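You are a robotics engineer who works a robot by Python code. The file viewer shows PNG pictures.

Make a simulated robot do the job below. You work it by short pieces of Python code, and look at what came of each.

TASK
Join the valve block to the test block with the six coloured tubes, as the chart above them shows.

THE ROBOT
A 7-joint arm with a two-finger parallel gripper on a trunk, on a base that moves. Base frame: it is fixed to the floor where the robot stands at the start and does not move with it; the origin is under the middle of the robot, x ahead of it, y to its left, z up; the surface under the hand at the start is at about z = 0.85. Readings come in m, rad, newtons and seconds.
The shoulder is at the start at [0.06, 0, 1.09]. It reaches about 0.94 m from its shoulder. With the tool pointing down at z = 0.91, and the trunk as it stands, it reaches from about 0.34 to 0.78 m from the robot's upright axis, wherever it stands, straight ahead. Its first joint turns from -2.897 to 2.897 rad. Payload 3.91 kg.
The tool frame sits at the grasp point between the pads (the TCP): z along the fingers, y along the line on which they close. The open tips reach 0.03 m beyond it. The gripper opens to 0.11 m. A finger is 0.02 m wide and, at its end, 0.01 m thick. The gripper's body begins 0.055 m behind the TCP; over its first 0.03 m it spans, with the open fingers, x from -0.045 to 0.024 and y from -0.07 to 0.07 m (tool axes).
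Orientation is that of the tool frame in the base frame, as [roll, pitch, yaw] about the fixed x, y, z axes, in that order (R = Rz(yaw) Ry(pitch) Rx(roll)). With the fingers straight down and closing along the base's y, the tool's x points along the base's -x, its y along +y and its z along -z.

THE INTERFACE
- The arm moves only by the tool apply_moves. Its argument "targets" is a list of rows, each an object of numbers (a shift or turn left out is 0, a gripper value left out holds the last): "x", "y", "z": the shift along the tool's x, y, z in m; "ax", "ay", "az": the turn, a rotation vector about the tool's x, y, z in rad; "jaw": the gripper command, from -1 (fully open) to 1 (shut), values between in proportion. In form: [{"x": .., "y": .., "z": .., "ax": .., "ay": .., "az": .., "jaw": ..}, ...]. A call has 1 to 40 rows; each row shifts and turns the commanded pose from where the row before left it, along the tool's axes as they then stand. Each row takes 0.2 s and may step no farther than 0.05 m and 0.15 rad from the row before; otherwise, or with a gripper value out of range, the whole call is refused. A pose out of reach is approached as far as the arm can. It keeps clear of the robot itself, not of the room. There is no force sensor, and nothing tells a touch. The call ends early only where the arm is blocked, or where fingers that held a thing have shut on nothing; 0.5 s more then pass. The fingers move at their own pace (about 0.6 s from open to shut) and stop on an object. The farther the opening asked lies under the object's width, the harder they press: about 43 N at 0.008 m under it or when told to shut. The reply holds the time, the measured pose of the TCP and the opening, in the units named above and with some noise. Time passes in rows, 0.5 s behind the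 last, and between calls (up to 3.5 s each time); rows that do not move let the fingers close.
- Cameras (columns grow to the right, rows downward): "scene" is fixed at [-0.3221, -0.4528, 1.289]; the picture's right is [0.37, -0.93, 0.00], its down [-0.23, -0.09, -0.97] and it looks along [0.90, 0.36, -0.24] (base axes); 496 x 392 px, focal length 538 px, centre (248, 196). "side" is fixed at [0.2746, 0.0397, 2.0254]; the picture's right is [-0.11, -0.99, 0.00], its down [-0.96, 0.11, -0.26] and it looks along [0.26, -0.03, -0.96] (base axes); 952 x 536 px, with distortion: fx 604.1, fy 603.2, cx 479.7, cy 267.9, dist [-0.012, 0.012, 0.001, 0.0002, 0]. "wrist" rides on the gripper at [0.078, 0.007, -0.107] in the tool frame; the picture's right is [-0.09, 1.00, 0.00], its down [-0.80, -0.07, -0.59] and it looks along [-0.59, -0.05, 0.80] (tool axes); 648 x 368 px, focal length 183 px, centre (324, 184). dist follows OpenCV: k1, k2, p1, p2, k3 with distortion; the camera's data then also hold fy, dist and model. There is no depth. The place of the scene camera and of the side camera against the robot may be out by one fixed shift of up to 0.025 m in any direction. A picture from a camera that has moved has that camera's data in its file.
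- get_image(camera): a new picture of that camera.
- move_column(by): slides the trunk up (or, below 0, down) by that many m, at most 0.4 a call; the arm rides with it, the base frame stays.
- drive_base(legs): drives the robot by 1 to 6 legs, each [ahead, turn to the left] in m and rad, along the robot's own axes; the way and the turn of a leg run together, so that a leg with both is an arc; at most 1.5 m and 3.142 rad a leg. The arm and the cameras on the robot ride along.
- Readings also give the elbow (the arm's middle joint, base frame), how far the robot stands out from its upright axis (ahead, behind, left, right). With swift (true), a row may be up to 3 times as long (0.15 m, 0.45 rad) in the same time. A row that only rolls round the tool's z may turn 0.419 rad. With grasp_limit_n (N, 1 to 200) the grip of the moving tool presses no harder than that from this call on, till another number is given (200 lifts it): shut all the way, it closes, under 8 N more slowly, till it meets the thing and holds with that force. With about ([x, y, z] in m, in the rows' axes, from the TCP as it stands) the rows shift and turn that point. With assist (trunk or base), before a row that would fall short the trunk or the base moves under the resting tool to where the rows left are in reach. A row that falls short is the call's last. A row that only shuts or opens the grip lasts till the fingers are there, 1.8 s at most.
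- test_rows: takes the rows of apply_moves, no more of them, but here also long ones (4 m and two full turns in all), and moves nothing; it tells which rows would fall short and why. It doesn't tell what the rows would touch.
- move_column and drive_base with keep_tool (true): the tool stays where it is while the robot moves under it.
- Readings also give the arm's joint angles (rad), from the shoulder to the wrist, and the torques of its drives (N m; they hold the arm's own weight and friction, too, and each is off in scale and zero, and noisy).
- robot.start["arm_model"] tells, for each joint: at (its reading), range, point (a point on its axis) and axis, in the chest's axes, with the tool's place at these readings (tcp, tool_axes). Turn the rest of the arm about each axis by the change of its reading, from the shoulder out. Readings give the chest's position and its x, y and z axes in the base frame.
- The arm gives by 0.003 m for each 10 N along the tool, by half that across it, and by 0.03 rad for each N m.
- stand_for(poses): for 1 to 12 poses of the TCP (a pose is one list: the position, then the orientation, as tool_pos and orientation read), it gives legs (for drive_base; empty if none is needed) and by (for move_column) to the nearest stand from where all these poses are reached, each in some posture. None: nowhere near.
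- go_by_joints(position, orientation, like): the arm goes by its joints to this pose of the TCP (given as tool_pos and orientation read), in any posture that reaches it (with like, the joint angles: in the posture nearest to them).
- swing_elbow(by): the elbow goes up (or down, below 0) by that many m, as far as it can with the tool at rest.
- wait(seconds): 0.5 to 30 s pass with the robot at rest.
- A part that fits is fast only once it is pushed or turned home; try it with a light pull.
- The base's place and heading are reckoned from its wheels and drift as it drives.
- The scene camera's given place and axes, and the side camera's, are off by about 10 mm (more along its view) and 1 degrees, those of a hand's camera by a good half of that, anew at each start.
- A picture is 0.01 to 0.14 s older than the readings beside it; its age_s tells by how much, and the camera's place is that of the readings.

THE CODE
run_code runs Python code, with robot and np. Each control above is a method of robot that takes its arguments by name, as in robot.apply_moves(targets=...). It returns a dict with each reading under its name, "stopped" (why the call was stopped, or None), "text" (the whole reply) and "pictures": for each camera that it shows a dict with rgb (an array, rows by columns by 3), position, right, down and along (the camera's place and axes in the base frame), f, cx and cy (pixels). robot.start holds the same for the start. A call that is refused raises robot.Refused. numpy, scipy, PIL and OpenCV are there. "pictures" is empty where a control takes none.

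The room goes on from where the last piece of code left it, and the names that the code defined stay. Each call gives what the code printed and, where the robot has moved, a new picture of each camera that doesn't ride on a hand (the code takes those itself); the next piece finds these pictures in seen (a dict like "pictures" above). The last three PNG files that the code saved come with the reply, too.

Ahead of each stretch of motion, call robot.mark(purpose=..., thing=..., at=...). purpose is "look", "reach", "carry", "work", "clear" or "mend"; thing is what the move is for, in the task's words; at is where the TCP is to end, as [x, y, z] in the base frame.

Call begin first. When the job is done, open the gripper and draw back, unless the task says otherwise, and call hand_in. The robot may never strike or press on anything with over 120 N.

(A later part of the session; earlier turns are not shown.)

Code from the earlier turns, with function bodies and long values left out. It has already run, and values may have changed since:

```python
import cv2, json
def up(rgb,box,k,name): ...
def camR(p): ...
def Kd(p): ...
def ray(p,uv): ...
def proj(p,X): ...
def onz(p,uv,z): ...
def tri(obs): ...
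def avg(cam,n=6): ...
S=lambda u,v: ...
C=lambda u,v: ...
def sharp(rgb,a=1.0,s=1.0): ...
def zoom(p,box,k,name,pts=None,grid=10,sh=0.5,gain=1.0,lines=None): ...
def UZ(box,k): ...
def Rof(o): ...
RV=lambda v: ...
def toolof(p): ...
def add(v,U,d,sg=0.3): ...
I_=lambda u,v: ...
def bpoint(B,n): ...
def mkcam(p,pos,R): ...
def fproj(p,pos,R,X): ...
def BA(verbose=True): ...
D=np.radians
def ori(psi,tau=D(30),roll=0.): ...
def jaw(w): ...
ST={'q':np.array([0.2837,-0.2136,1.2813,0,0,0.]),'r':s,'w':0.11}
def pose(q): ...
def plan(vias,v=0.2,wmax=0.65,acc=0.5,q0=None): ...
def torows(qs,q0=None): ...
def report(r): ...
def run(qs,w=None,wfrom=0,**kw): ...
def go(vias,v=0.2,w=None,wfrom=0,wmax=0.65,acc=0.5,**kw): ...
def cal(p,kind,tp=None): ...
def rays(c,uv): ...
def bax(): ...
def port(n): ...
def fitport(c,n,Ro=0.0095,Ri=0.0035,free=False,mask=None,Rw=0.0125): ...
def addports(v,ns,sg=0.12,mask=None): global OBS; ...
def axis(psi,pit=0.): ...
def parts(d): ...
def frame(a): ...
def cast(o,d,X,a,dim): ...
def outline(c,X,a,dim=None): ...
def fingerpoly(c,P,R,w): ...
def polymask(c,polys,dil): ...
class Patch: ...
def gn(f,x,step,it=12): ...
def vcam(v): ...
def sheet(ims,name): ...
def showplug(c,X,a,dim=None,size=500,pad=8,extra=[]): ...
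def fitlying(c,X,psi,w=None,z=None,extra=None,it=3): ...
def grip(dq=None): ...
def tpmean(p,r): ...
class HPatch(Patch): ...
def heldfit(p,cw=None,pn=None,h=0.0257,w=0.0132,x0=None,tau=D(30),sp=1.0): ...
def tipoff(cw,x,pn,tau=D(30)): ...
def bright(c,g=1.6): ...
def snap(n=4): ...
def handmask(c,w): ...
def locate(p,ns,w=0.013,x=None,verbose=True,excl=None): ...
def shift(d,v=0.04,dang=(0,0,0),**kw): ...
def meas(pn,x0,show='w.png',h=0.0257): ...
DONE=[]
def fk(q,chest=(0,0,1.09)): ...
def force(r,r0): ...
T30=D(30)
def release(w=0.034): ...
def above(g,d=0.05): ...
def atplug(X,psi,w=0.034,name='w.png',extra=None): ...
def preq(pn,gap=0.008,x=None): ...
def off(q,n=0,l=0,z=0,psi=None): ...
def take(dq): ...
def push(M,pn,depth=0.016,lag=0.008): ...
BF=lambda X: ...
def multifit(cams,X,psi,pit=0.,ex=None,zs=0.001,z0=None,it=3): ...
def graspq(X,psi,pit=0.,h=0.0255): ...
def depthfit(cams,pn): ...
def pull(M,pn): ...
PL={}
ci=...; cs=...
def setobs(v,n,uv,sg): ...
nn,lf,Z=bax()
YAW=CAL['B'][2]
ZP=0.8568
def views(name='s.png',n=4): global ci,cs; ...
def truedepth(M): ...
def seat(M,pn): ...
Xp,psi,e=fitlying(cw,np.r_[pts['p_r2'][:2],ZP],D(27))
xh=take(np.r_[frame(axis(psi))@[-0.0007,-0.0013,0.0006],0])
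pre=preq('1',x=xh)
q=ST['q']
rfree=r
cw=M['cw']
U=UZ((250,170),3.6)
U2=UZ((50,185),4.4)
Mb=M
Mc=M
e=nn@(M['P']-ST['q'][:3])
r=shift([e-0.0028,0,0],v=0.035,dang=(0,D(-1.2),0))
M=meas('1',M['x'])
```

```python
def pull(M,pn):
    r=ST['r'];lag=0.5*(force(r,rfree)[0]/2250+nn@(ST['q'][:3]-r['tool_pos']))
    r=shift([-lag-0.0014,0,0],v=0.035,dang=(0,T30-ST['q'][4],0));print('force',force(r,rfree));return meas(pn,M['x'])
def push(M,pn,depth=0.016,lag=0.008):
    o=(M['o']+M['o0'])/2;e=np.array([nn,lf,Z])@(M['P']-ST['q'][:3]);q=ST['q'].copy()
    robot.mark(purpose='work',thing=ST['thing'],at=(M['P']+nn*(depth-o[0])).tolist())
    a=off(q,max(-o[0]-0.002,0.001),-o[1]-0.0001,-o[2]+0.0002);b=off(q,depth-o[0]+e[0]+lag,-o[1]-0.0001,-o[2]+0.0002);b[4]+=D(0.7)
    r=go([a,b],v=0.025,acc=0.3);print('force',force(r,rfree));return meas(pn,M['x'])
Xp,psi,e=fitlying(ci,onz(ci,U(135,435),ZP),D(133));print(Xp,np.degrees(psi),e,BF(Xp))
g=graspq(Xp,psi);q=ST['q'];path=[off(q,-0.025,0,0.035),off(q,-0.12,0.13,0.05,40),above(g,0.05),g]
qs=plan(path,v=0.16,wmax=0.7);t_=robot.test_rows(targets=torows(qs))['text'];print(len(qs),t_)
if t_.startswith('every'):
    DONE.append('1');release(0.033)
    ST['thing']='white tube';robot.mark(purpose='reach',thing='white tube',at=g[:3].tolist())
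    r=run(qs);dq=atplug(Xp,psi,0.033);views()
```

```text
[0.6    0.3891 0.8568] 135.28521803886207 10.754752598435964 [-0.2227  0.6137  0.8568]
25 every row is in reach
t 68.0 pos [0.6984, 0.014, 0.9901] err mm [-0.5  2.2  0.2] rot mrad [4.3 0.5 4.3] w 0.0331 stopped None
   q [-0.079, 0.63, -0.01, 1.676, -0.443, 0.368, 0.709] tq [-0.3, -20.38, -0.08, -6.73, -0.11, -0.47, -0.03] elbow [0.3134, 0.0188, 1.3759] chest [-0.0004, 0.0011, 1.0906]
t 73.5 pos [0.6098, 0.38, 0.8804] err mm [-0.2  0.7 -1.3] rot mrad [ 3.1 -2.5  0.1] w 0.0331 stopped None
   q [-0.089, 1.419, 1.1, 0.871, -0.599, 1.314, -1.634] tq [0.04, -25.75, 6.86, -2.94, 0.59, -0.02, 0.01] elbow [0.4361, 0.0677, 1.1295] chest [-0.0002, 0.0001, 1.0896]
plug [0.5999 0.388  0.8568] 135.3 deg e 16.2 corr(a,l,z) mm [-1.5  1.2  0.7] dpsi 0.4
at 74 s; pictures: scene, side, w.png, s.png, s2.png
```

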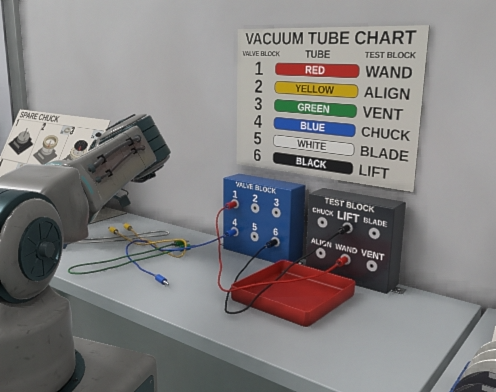

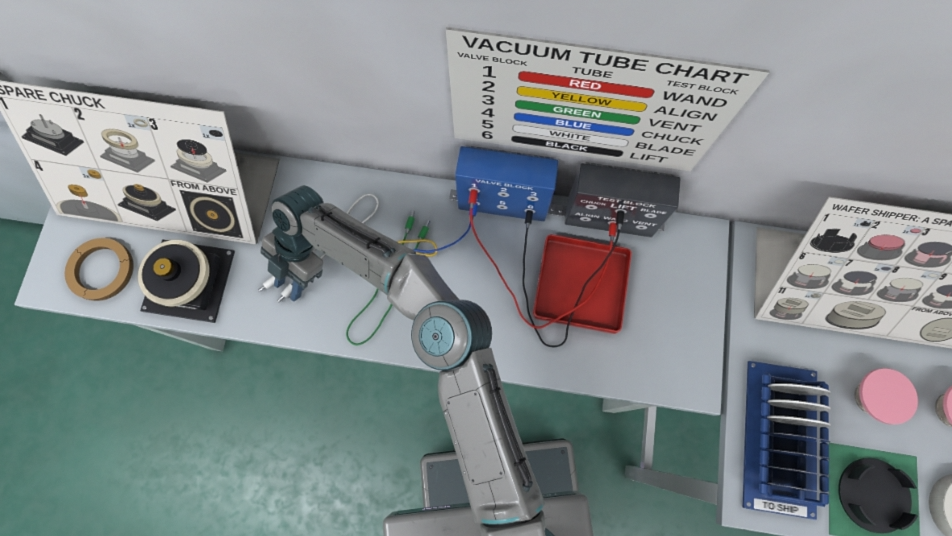

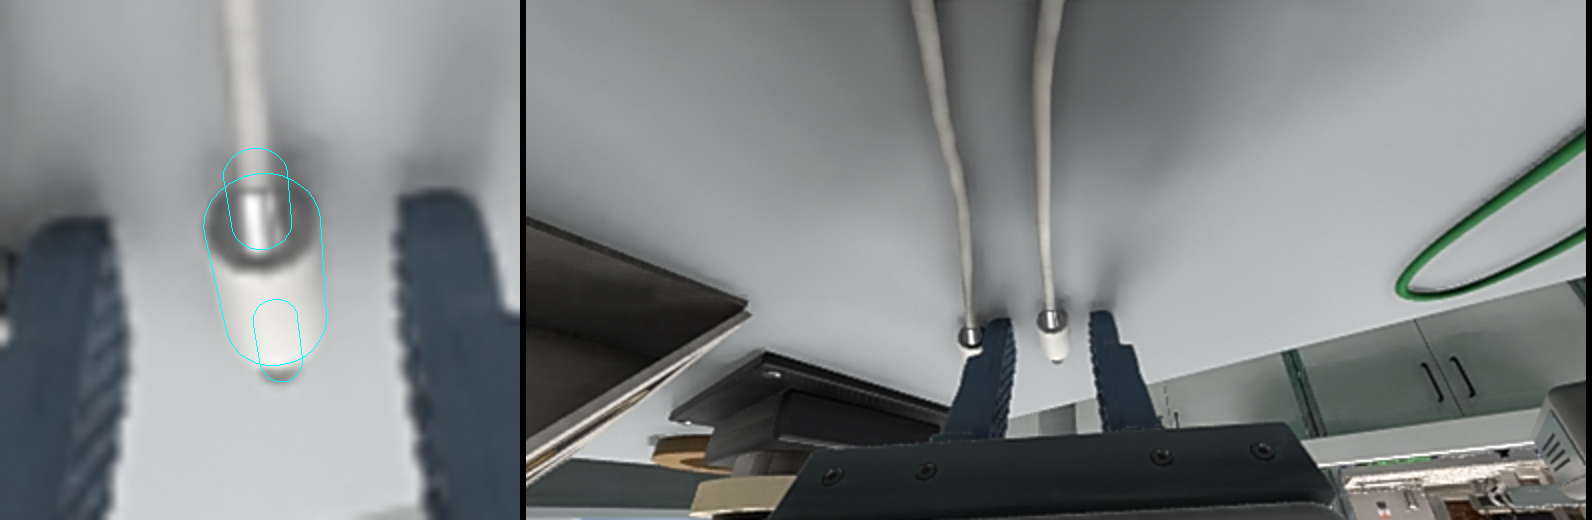

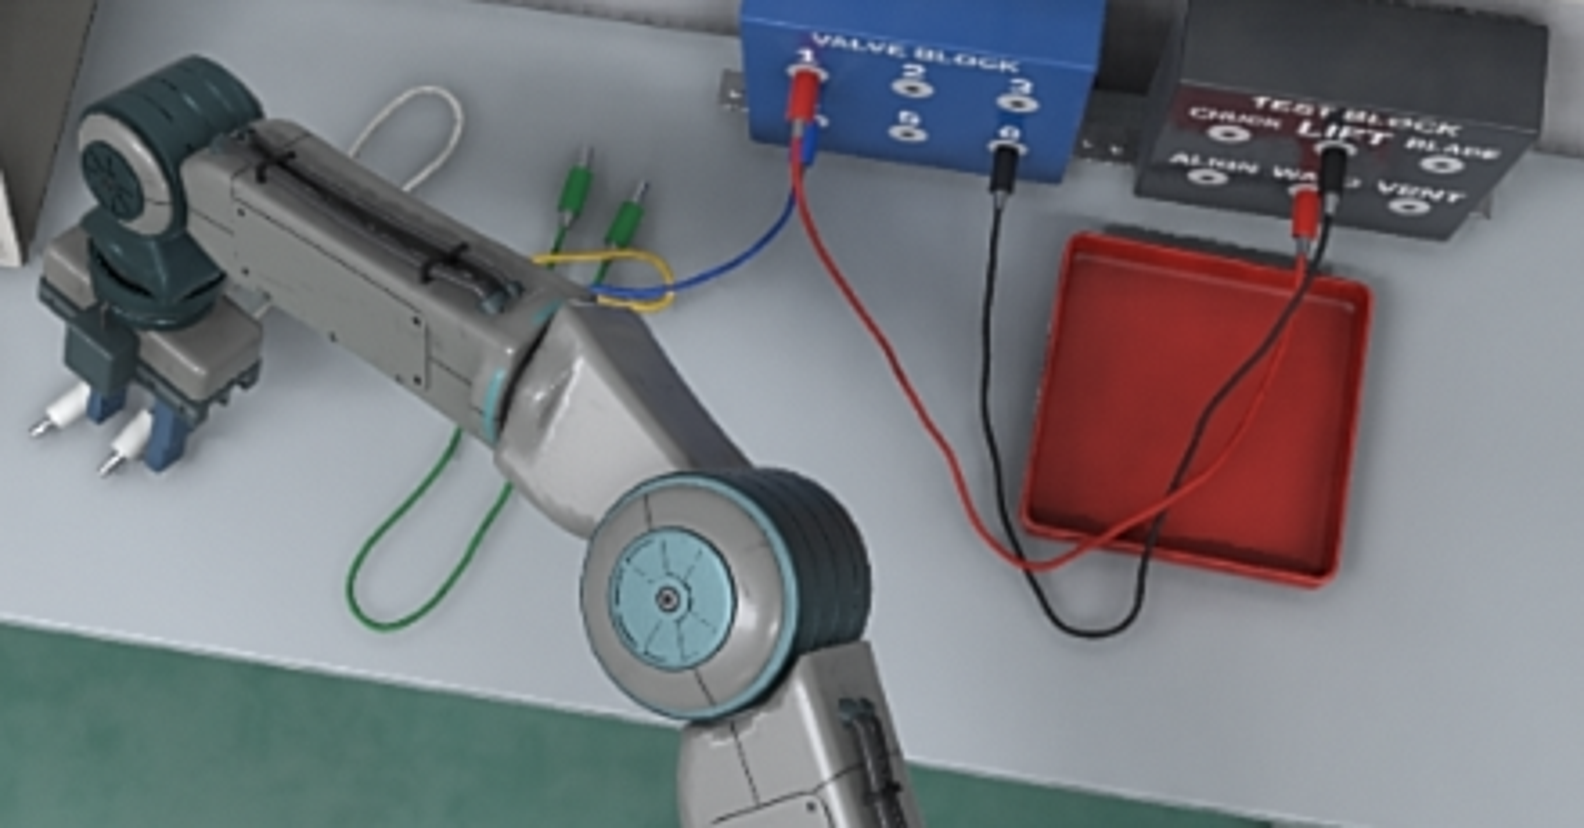

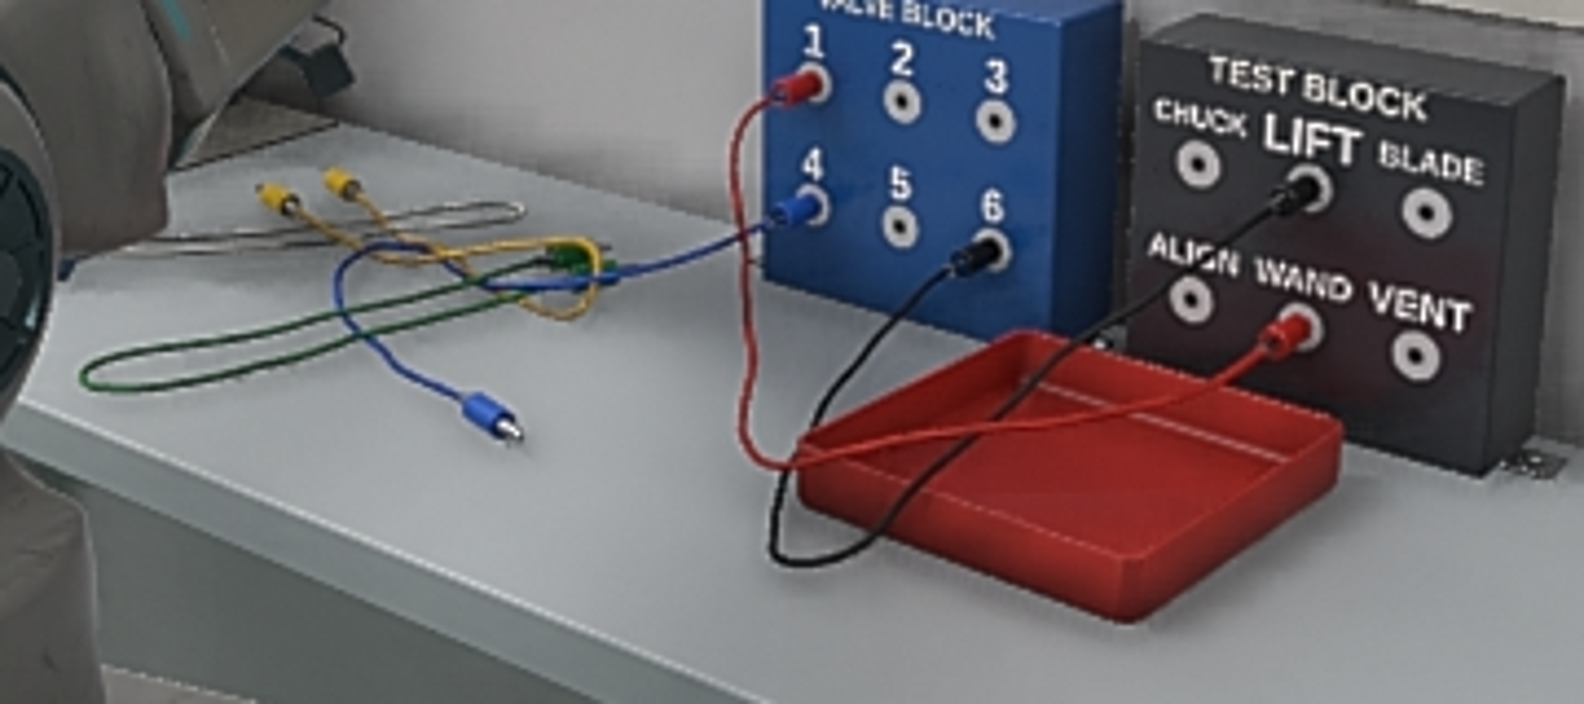

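```python
def trace(ca,A,cb,Bp):
    Bp=np.array(Bp,float);Bd=np.vstack([np.linspace(Bp[i],Bp[i+1],25) for i in range(len(Bp)-1)]);out=[]
    for a in A:
        c_=[tri([(ca,a),(cb,tuple(b))]) for b in Bd];c_=[t for t in c_ if t[0][2]>0.845] or c_;X,e=min(c_,key=lambda t:t[1][0]);out.append(BF(X));print(BF(X),'%.4f'%e[0])
    return out
trace(ci,[U(*a) for a in((797,180),(815,250),(860,315),(900,385),(945,450),(985,535),(1030,568))],cs,[U2(*a) for a in((770,100),(740,125),(733,170),(745,250),(745,300),(752,360),(742,430),(760,462),(800,467),(880,448))])
dq[:3]=frame(axis(psi))@[-0.0008,0.001,0.0008]
xh=take(dq)
pre=preq('5',x=xh);q=ST['q']
def bq(n,l,z,psi=None): return np.r_[port('WAND')*[1,1,0]+nn*n+lf*l+Z*z,YAW if psi is None else D(psi),T30,0]
robot.mark(purpose='carry',thing='white tube',at=pre[:3].tolist())
r=go([bq(-0.215,0.57,0.945,105),bq(-0.2,0.47,0.975,45),bq(-0.15,0.36,0.995,0)],v=0.1)
views()
```

```text
[-0.0574  0.272   0.9585] 0.0001
[-0.0723  0.2606  0.8928] 0.0000
[-0.1091  0.2304  0.9067] 0.0000
[-0.1369  0.204   0.8793] 0.0000
[-0.172   0.1752  0.8927] 0.0001
[-0.212   0.1476  0.8827] 0.0001
[-0.2338  0.1247  0.9251] 0.0000
t 74.4 pos [0.6086, 0.3778, 0.8815] err mm [-1.2 -0.2 -1. ] rot mrad [ 4.4 -2.4  1.1] w 0.0122 stopped None
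   q [-0.087, 1.417, 1.101, 0.871, -0.599, 1.319, -1.639] tq [-0.32, -25.22, 6.72, -3.75, 0.6, 0.13, -0.1] elbow [0.4349, 0.0676, 1.1313] chest [-0.0001, 0.0001, 1.0897]
held [ 14.1  -0.1 -25.2] [-0.9  1.4] 13.3876264593904
t 79.1 pos [0.6035, 0.1256, 0.9951] err mm [-1.1  0.3  0.1] rot mrad [ 1.4 -7.4 -3.8] w 0.0122 stopped None
   q [-0.429, 0.463, -0.187, 1.979, -0.283, 0.206, 0.546] tq [0.09, -16.45, -0.96, -6.64, -0.01, -0.43, -0.01] elbow [0.2471, 0.0789, 1.4124] chest [-0.0001, 0.0003, 1.0899]
at 80 s; pictures: scene, side, s.png, s2.png
```

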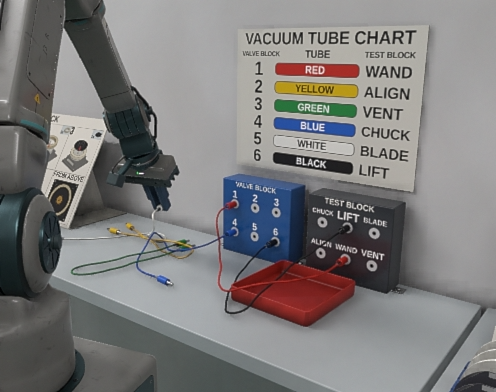

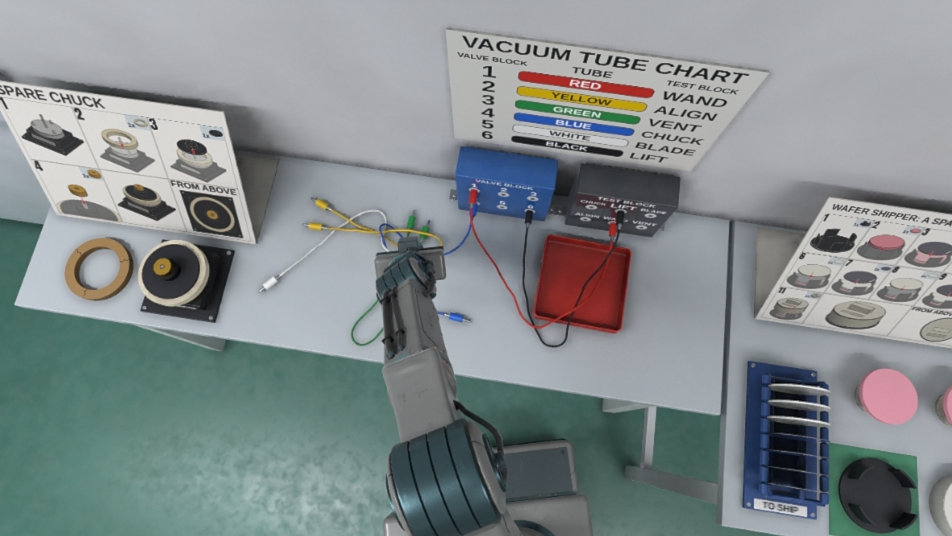

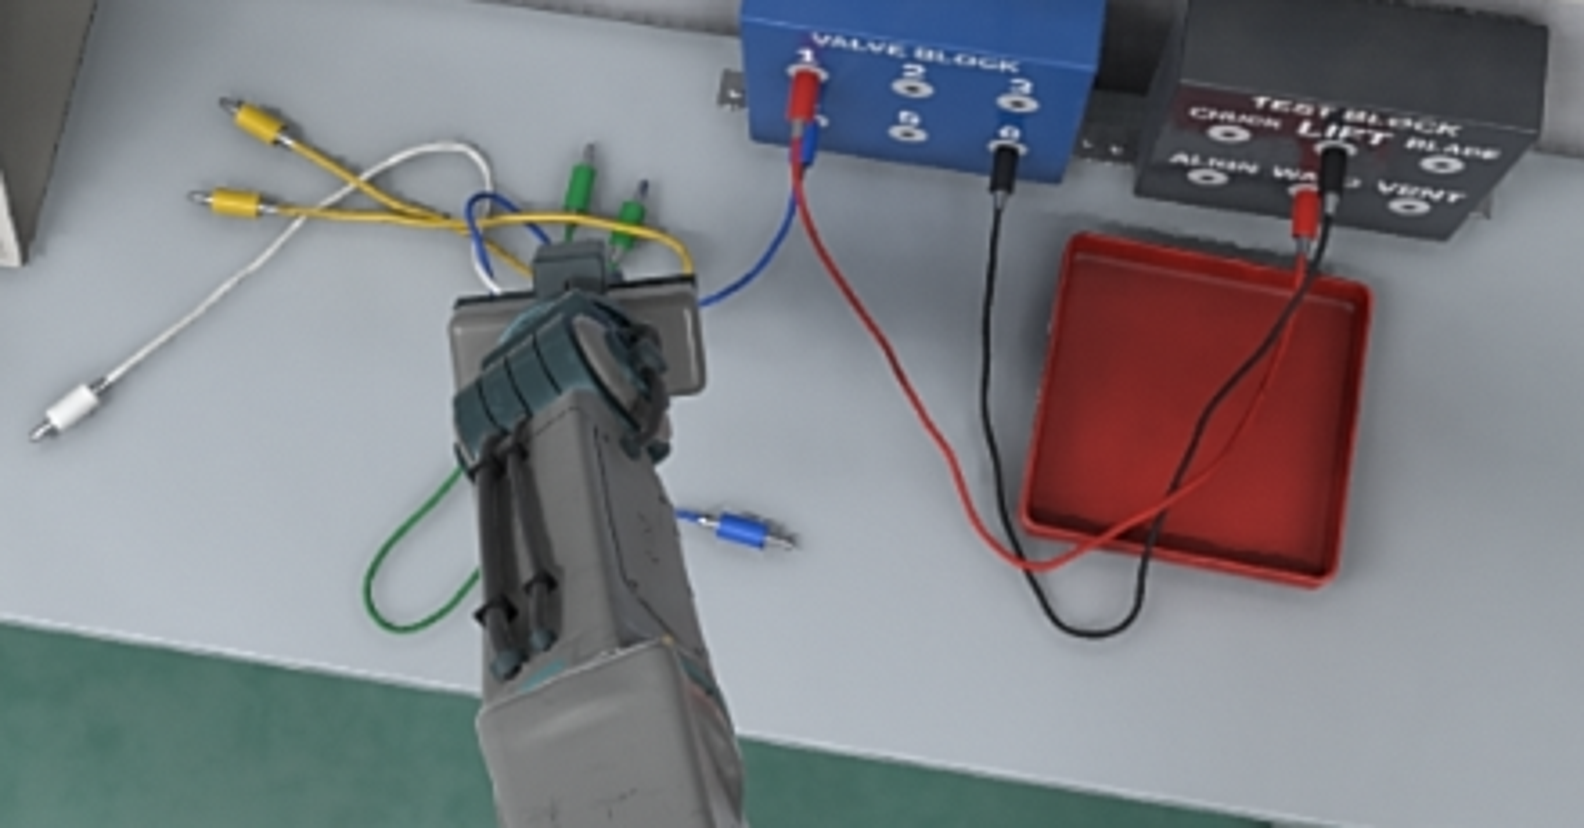

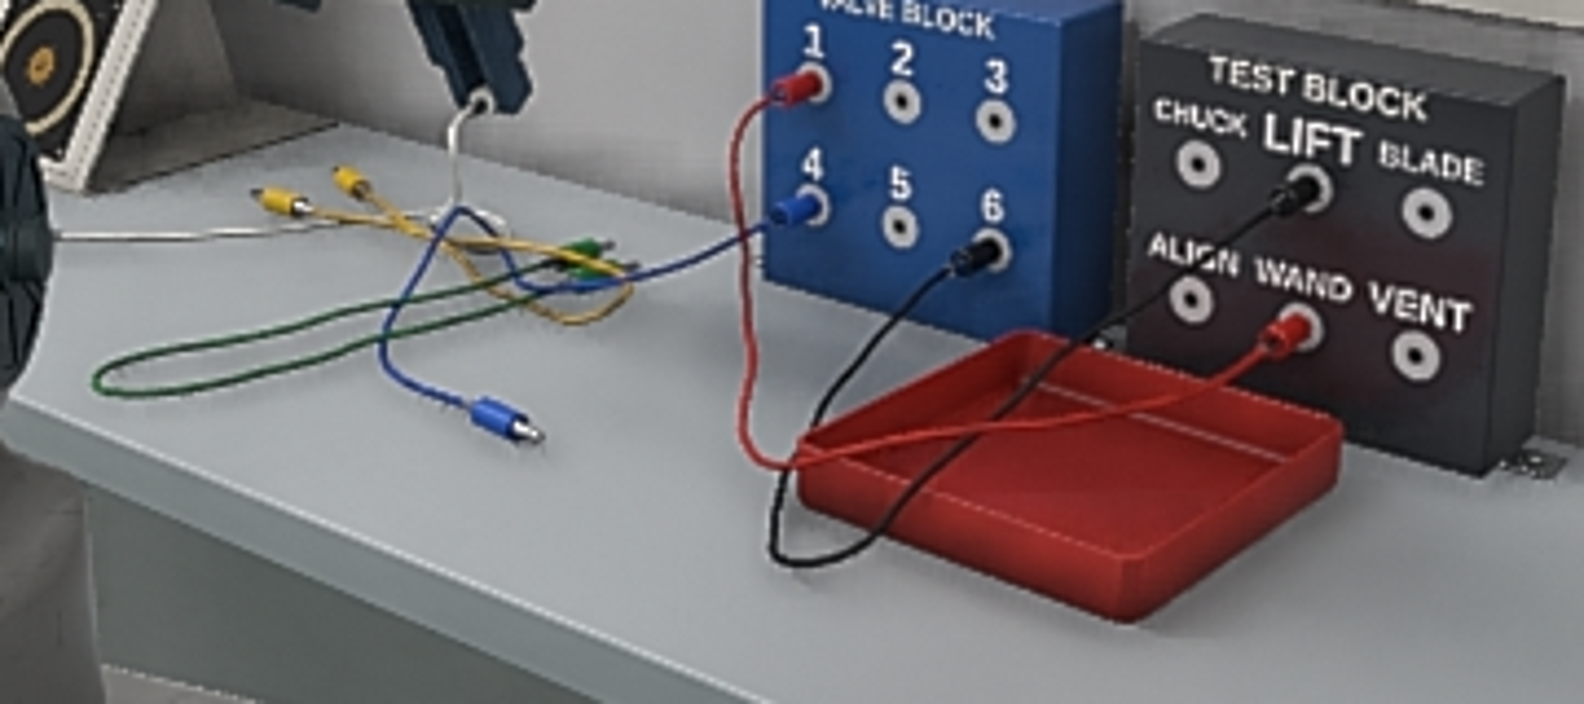

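```python
r=go([bq(-0.135,0.27,0.988,-12),bq(-0.075,0.222,0.968),pre],v=0.09);rfree=r
M=meas('5',xh);views()
```

```text
t 85.8 pos [0.6645, -0.0352, 0.9258] err mm [-0.3  0.2  0.8] rot mrad [ 1.2 -0.7 -3.2] w 0.0122 stopped None
   q [-0.112, 0.684, -0.169, 1.829, -0.218, 0.133, 0.482] tq [-0.02, -19.78, -1.01, -6.01, 0.09, -0.44, -0.06] elbow [0.3301, 0.0245, 1.3608] chest [-0.0001, 0.0001, 1.0899]
ports [('CHUCK', 9), ('ALIGN', 9), ('VENT', 8)] shift [ 0.4  0.3 -0.1  0.1  0.1  0.5] res [ 0.2  0.1 -0.  -0.2  0.1  0.1]
held [ 11.7  -0.  -23.9] [-0.1  0.1] e 9.2 TIP [-9.4  0.2  2. ] (as gripped [-7.1 -0.2  1.2] ) ang [-0.3  0.2] tcp-cmd [0.9 0.4 0.5]
at 86 s; pictures: scene, side, w.png, s.png, s2.png
```

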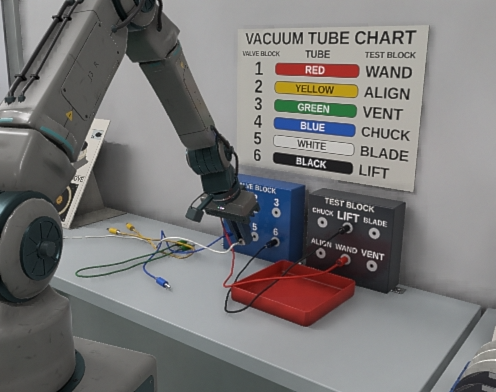

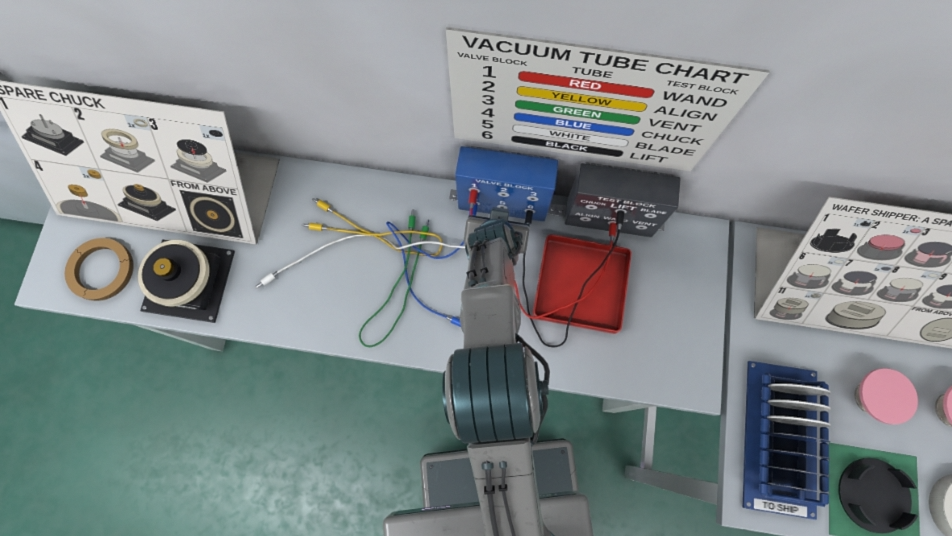

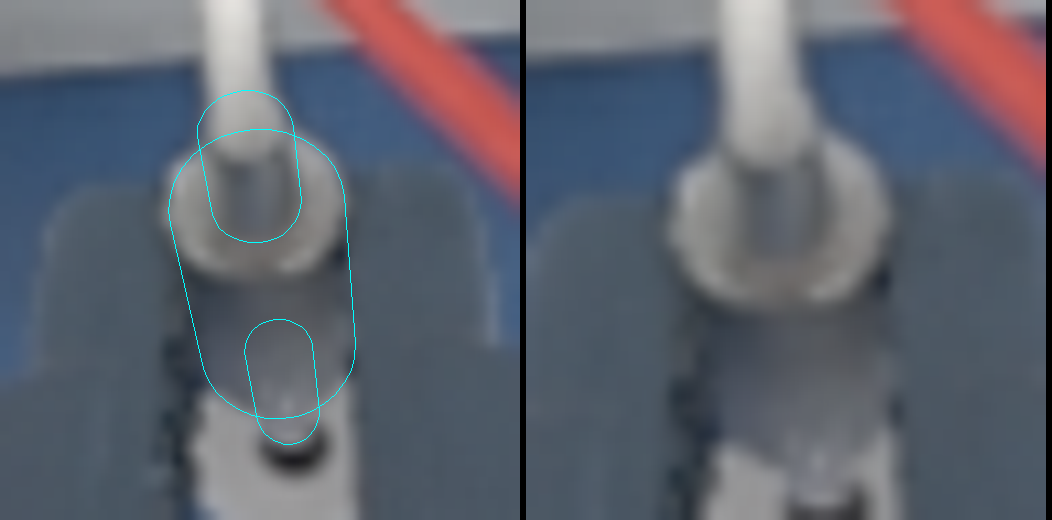

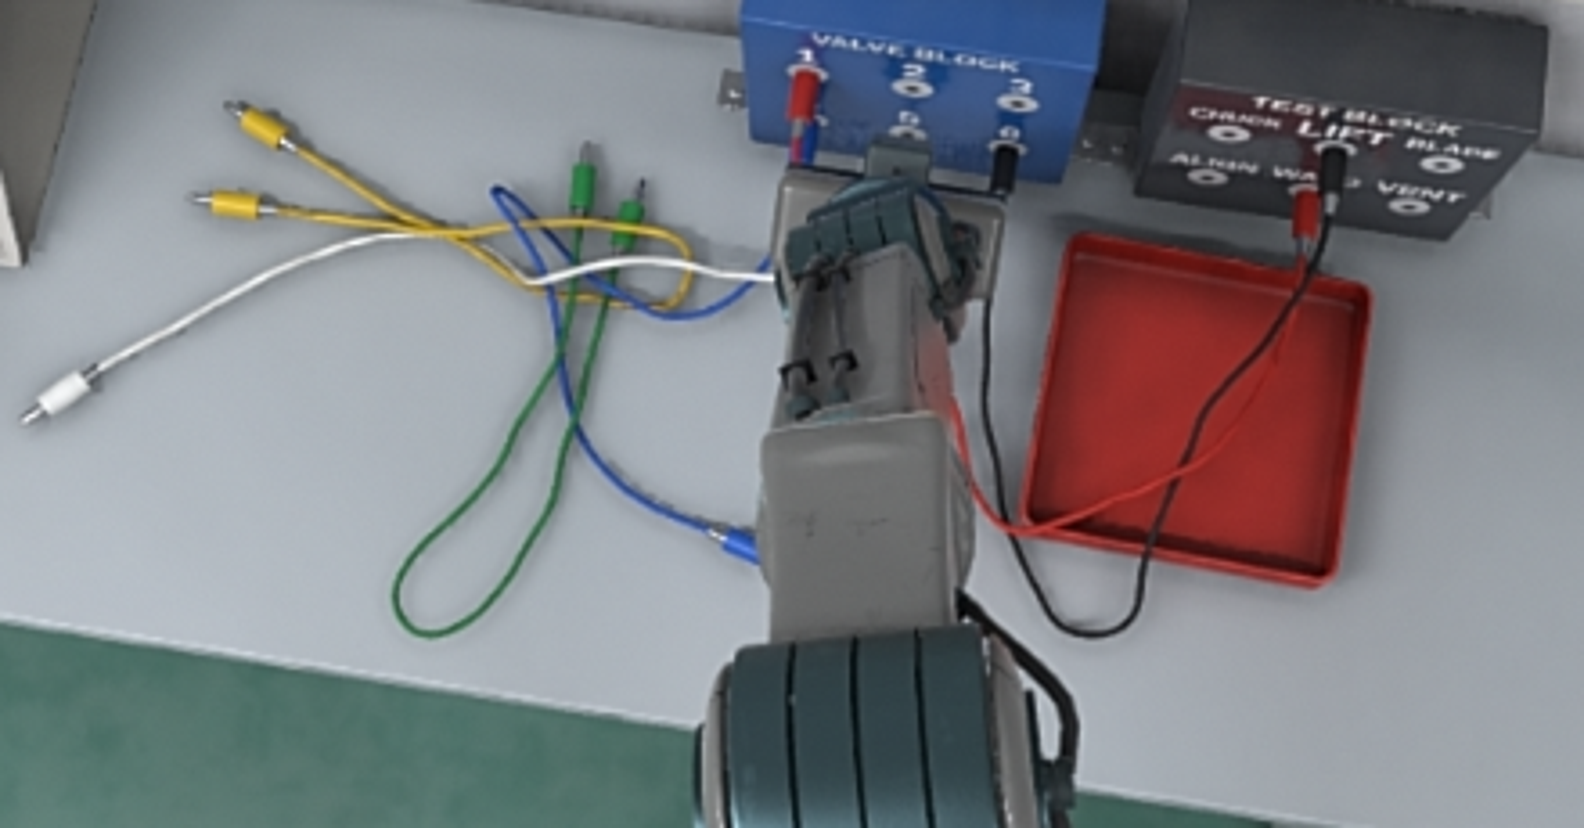

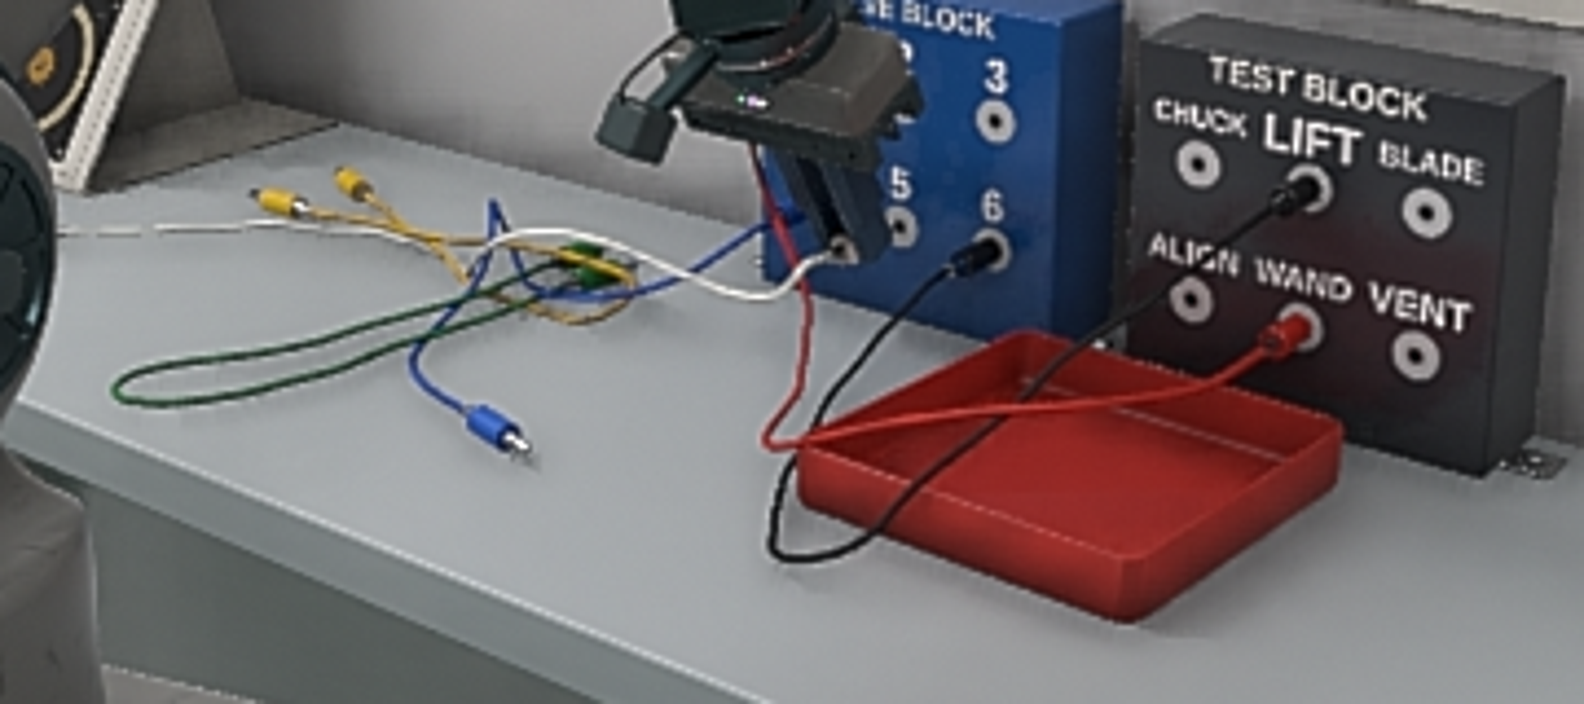

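```python
def seat(M,pn):
    M=push(M,pn,lag=0.0085);f=force(ST['r'],rfree)[0];print('depth on axis %.1f'%(truedepth(M)*1000))
    if truedepth(M)>14.5e-3 and M['o'][0]>0.0115 and f>17: M=pull(M,pn);print('depth on axis %.1f'%(truedepth(M)*1000))
    else: print('NOT SEATED?')
    return M
M=seat(M,'5');views()
sheet([zoom(bright(M['p']),(302,143,342,183),13,None,sh=0),zoom(M['p'],(250,0,648,200),2.7,None)],'w.png')
```

```text
t 87.8 pos [0.6876, -0.0405, 0.9245] err mm [-9.6  3.7  0.9] rot mrad [-0.9 18.7 -1.3] w 0.0122 stopped None
   q [-0.07, 0.73, -0.133, 1.728, -0.216, 0.194, 0.457] tq [3.11, -22.39, -2.51, -14.34, -0.2, -4.24, -0.06] elbow [0.3409, 0.0165, 1.3479] chest [-0.0029, 0.0002, 1.0885]
force [21.6  0.6 -2.5]
ports [('CHUCK', 7), ('ALIGN', 8), ('VENT', 7)] shift [-0.2 -0.2  0.5 -0.4  0.1 -0.3] res [ 0.   0.2 -0.1  0.1 -0.  -0.2]
held [ 11.2  -0.2 -24.2] [-0.4 -1.7] e 8.1 TIP [12.3  0.  -0.1] (as gripped [12.8  0.4  1.2] ) ang [-0.5 -2. ] tcp-cmd [-10.4   0.7   1.4]
depth on axis 12.8
NOT SEATED?
at 88 s; pictures: scene, side, s.png, s2.png, w.png
```

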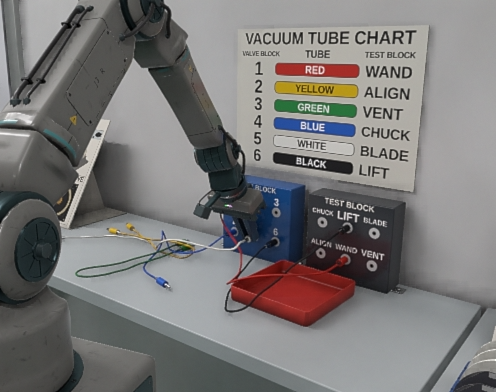

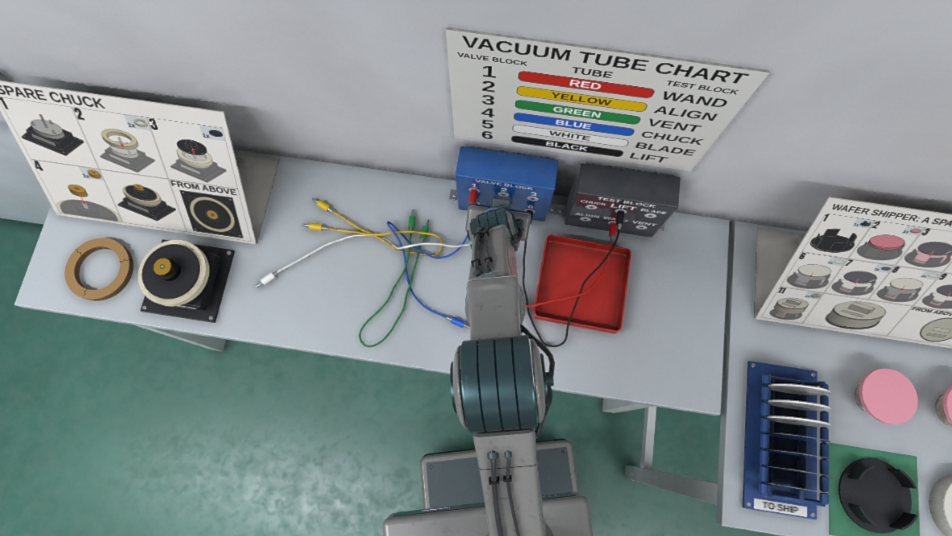

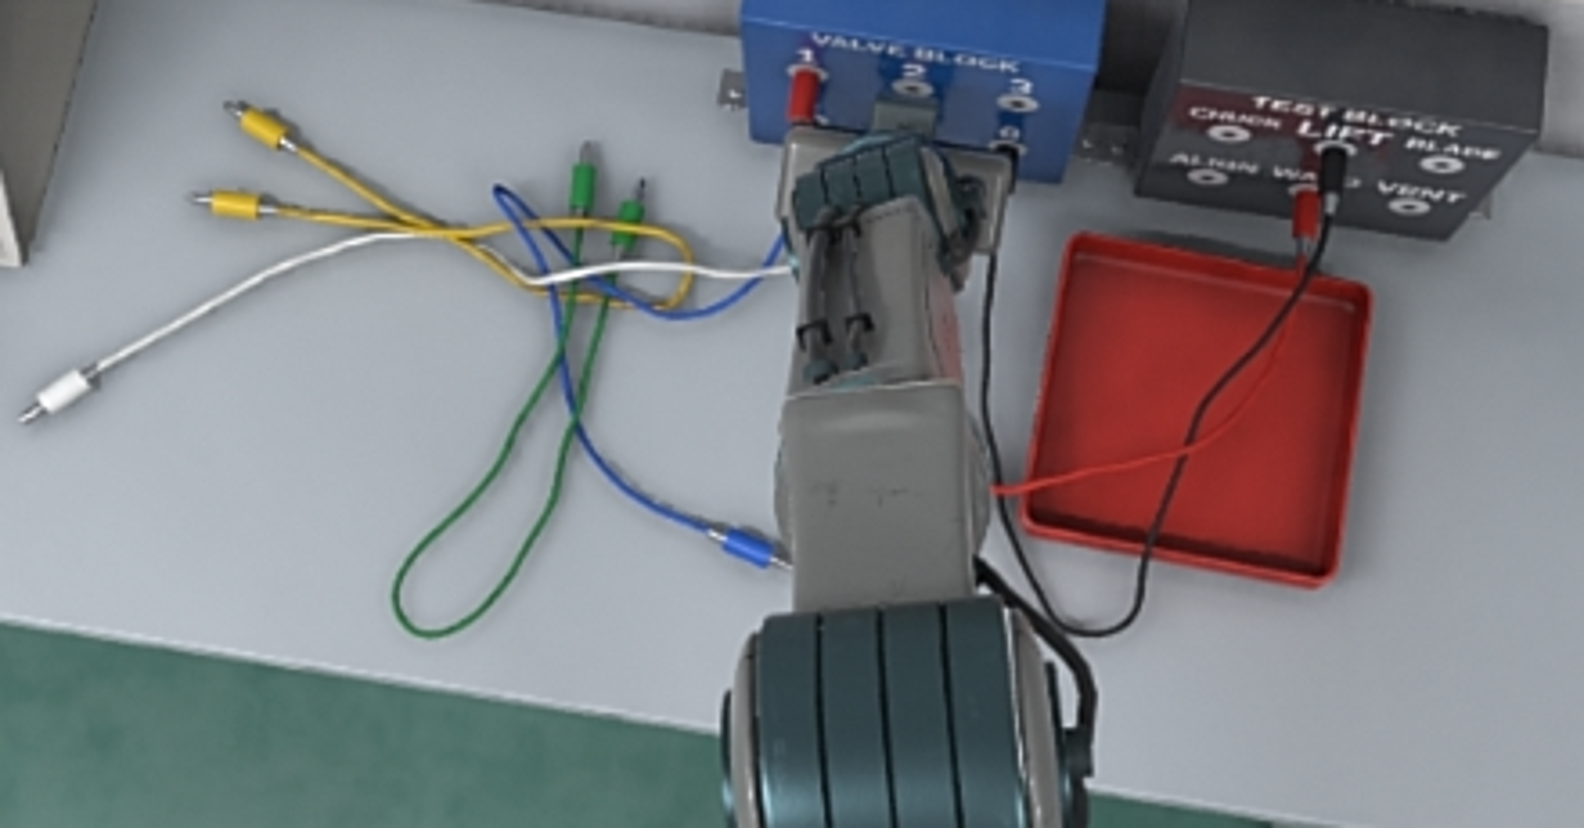

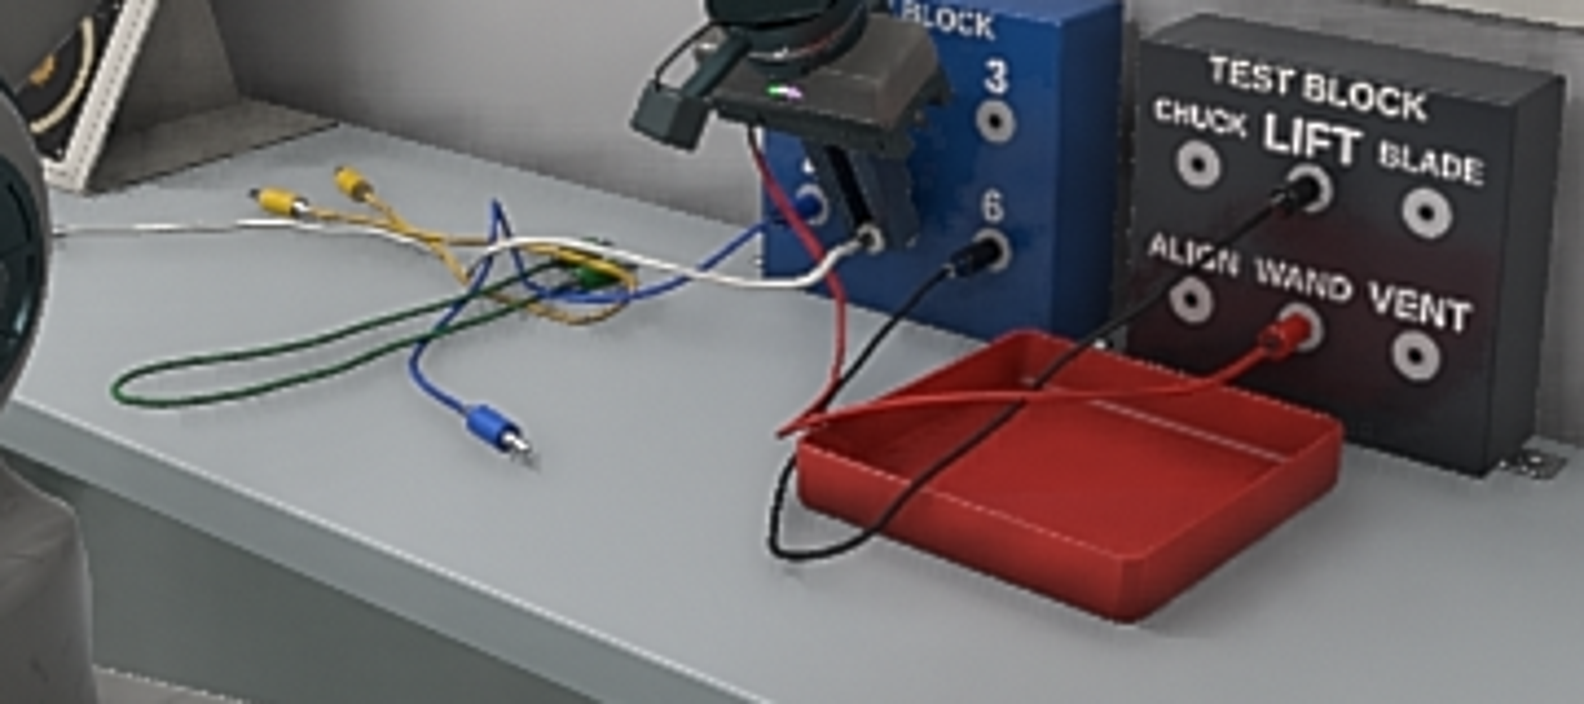

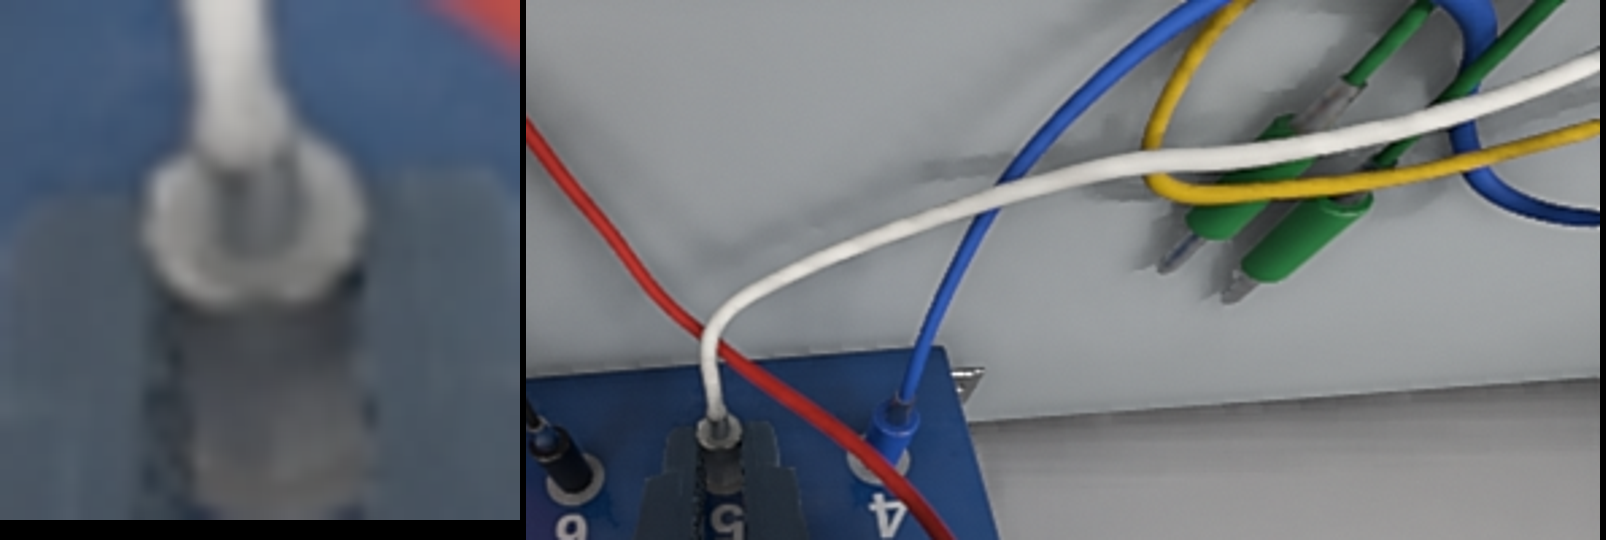

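```python
Mb=M;M=pull(M,'5');print(BF(Mb['P']),BF(M['P']))
cw=M['cw'];Uw=lambda u,v:UZ((250,0),2.7)(u-526,v)
def colmask(c,which,dil=2):
    r_,g_,b_=np.moveaxis(np.asarray(c['rgb'],float),2,0);m=np.zeros(r_.shape,bool)
    if 'y' in which: m|=(r_-b_>45)&(g_-b_>30)
    if 'b' in which: m|=(b_-r_>45)&(b_-g_>25)
    if 'g' in which: m|=(g_-r_>25)&(g_-b_>15)
    if 'r' in which: m|=(r_-g_>50)&(g_-b_<25)
    if 'w' in which: m|=(r_>185)&(g_>185)&(r_>=b_)
    return cv2.dilate(m.astype(np.uint8),np.ones((2*dil+1,2*dil+1),np.uint8))>0
ims=[]
for n,uv,ps in(('gl',(582,187),-15),('gr',(628,225),-25)):
    x,e=multifit([cw,ci],onz(ci,U(*uv),ZP),D(ps),ex=[colmask(cw,'ybw'),colmask(ci,'yb',1)]);print(n,x[:3],np.degrees(x[3:]),e,BF(x[:3]));PL[n]=x
    ims+=[showplug(k,x[:3],axis(x[3],x[4]),size=390) for k in(cw,ci)]
sheet(ims,'s.png')
print('yellow');trace(ci,[U(*a) for a in((545,223),(580,222),(610,225),(630,229),(660,233),(685,252))],cw,[Uw(*a) for a in((1595,128),(1470,160),(1350,182),(1250,194),(1190,195),(1160,182),(1152,140),(1180,70))])
print('white');trace(ci,[U(*a) for a in((580,272),(630,267),(690,270))],cw,[Uw(*a) for a in((1595,62),(1450,112),(1300,148),(1150,163),(1000,195),(850,252))])
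sheet([zoom(bright(m_['p']),(307,148,337,188),17,None,sh=0) for m_ in(Mc,Mb,M)],'w2.png')
```

```text
t 88.7 pos [0.6871, -0.0407, 0.9241] err mm [0.8 0.6 0.5] rot mrad [ 1.6 -6.   0.8] w 0.0122 stopped None
   q [-0.073, 0.719, -0.138, 1.752, -0.216, 0.162, 0.459] tq [0.41, -19.65, -1.13, -4.75, 0.01, 0.05, 0.04] elbow [0.3381, 0.015, 1.3476] chest [-0.0002, -0.0002, 1.0901]
force [-2.7 -1.   0.5]
ports [('CHUCK', 8), ('ALIGN', 8), ('VENT', 7)] shift [-0.2 -0.3  0.7 -0.7  0.1 -0.1] res [-0.  -0.  -0.2  0.3  0.   0.1]
held [ 11.2  -0.1 -24.3] [-0.6 -2. ] e 8.4 TIP [12.   0.2  0. ] (as gripped [12.   0.2  0.2] ) ang [-0.5 -1.7] tcp-cmd [0.4 0.6 1.2]
[-0.027   0.221   0.9249] [-0.0276  0.2208  0.9248]
gl [0.7159 0.1344 0.8578] [-10.3315  -3.8967] 7.003831343436567 [-0.0449  0.3976  0.8578]
gr [0.6898 0.1103 0.8588] [-22.074    2.9629] 14.475413597870421 [-0.0638  0.3675  0.8588]
yellow
[-0.0712  0.4135  0.8669] 0.0000
[-0.0672  0.3945  0.8656] 0.0001
[-0.067   0.3774  0.867 ] 0.0001
[-0.0681  0.3657  0.8686] 0.0000
[-0.0671  0.3491  0.8663] 0.0000
[-0.0815  0.3312  0.8843] 0.0000
white
[-0.0997  0.3864  0.881 ] 0.0010
[-0.0953  0.3592  0.8865] 0.0001
[-0.0925  0.3264  0.8879] 0.0001
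at 89 s; pictures: scene, side, w.png, s.png, w2.png
```

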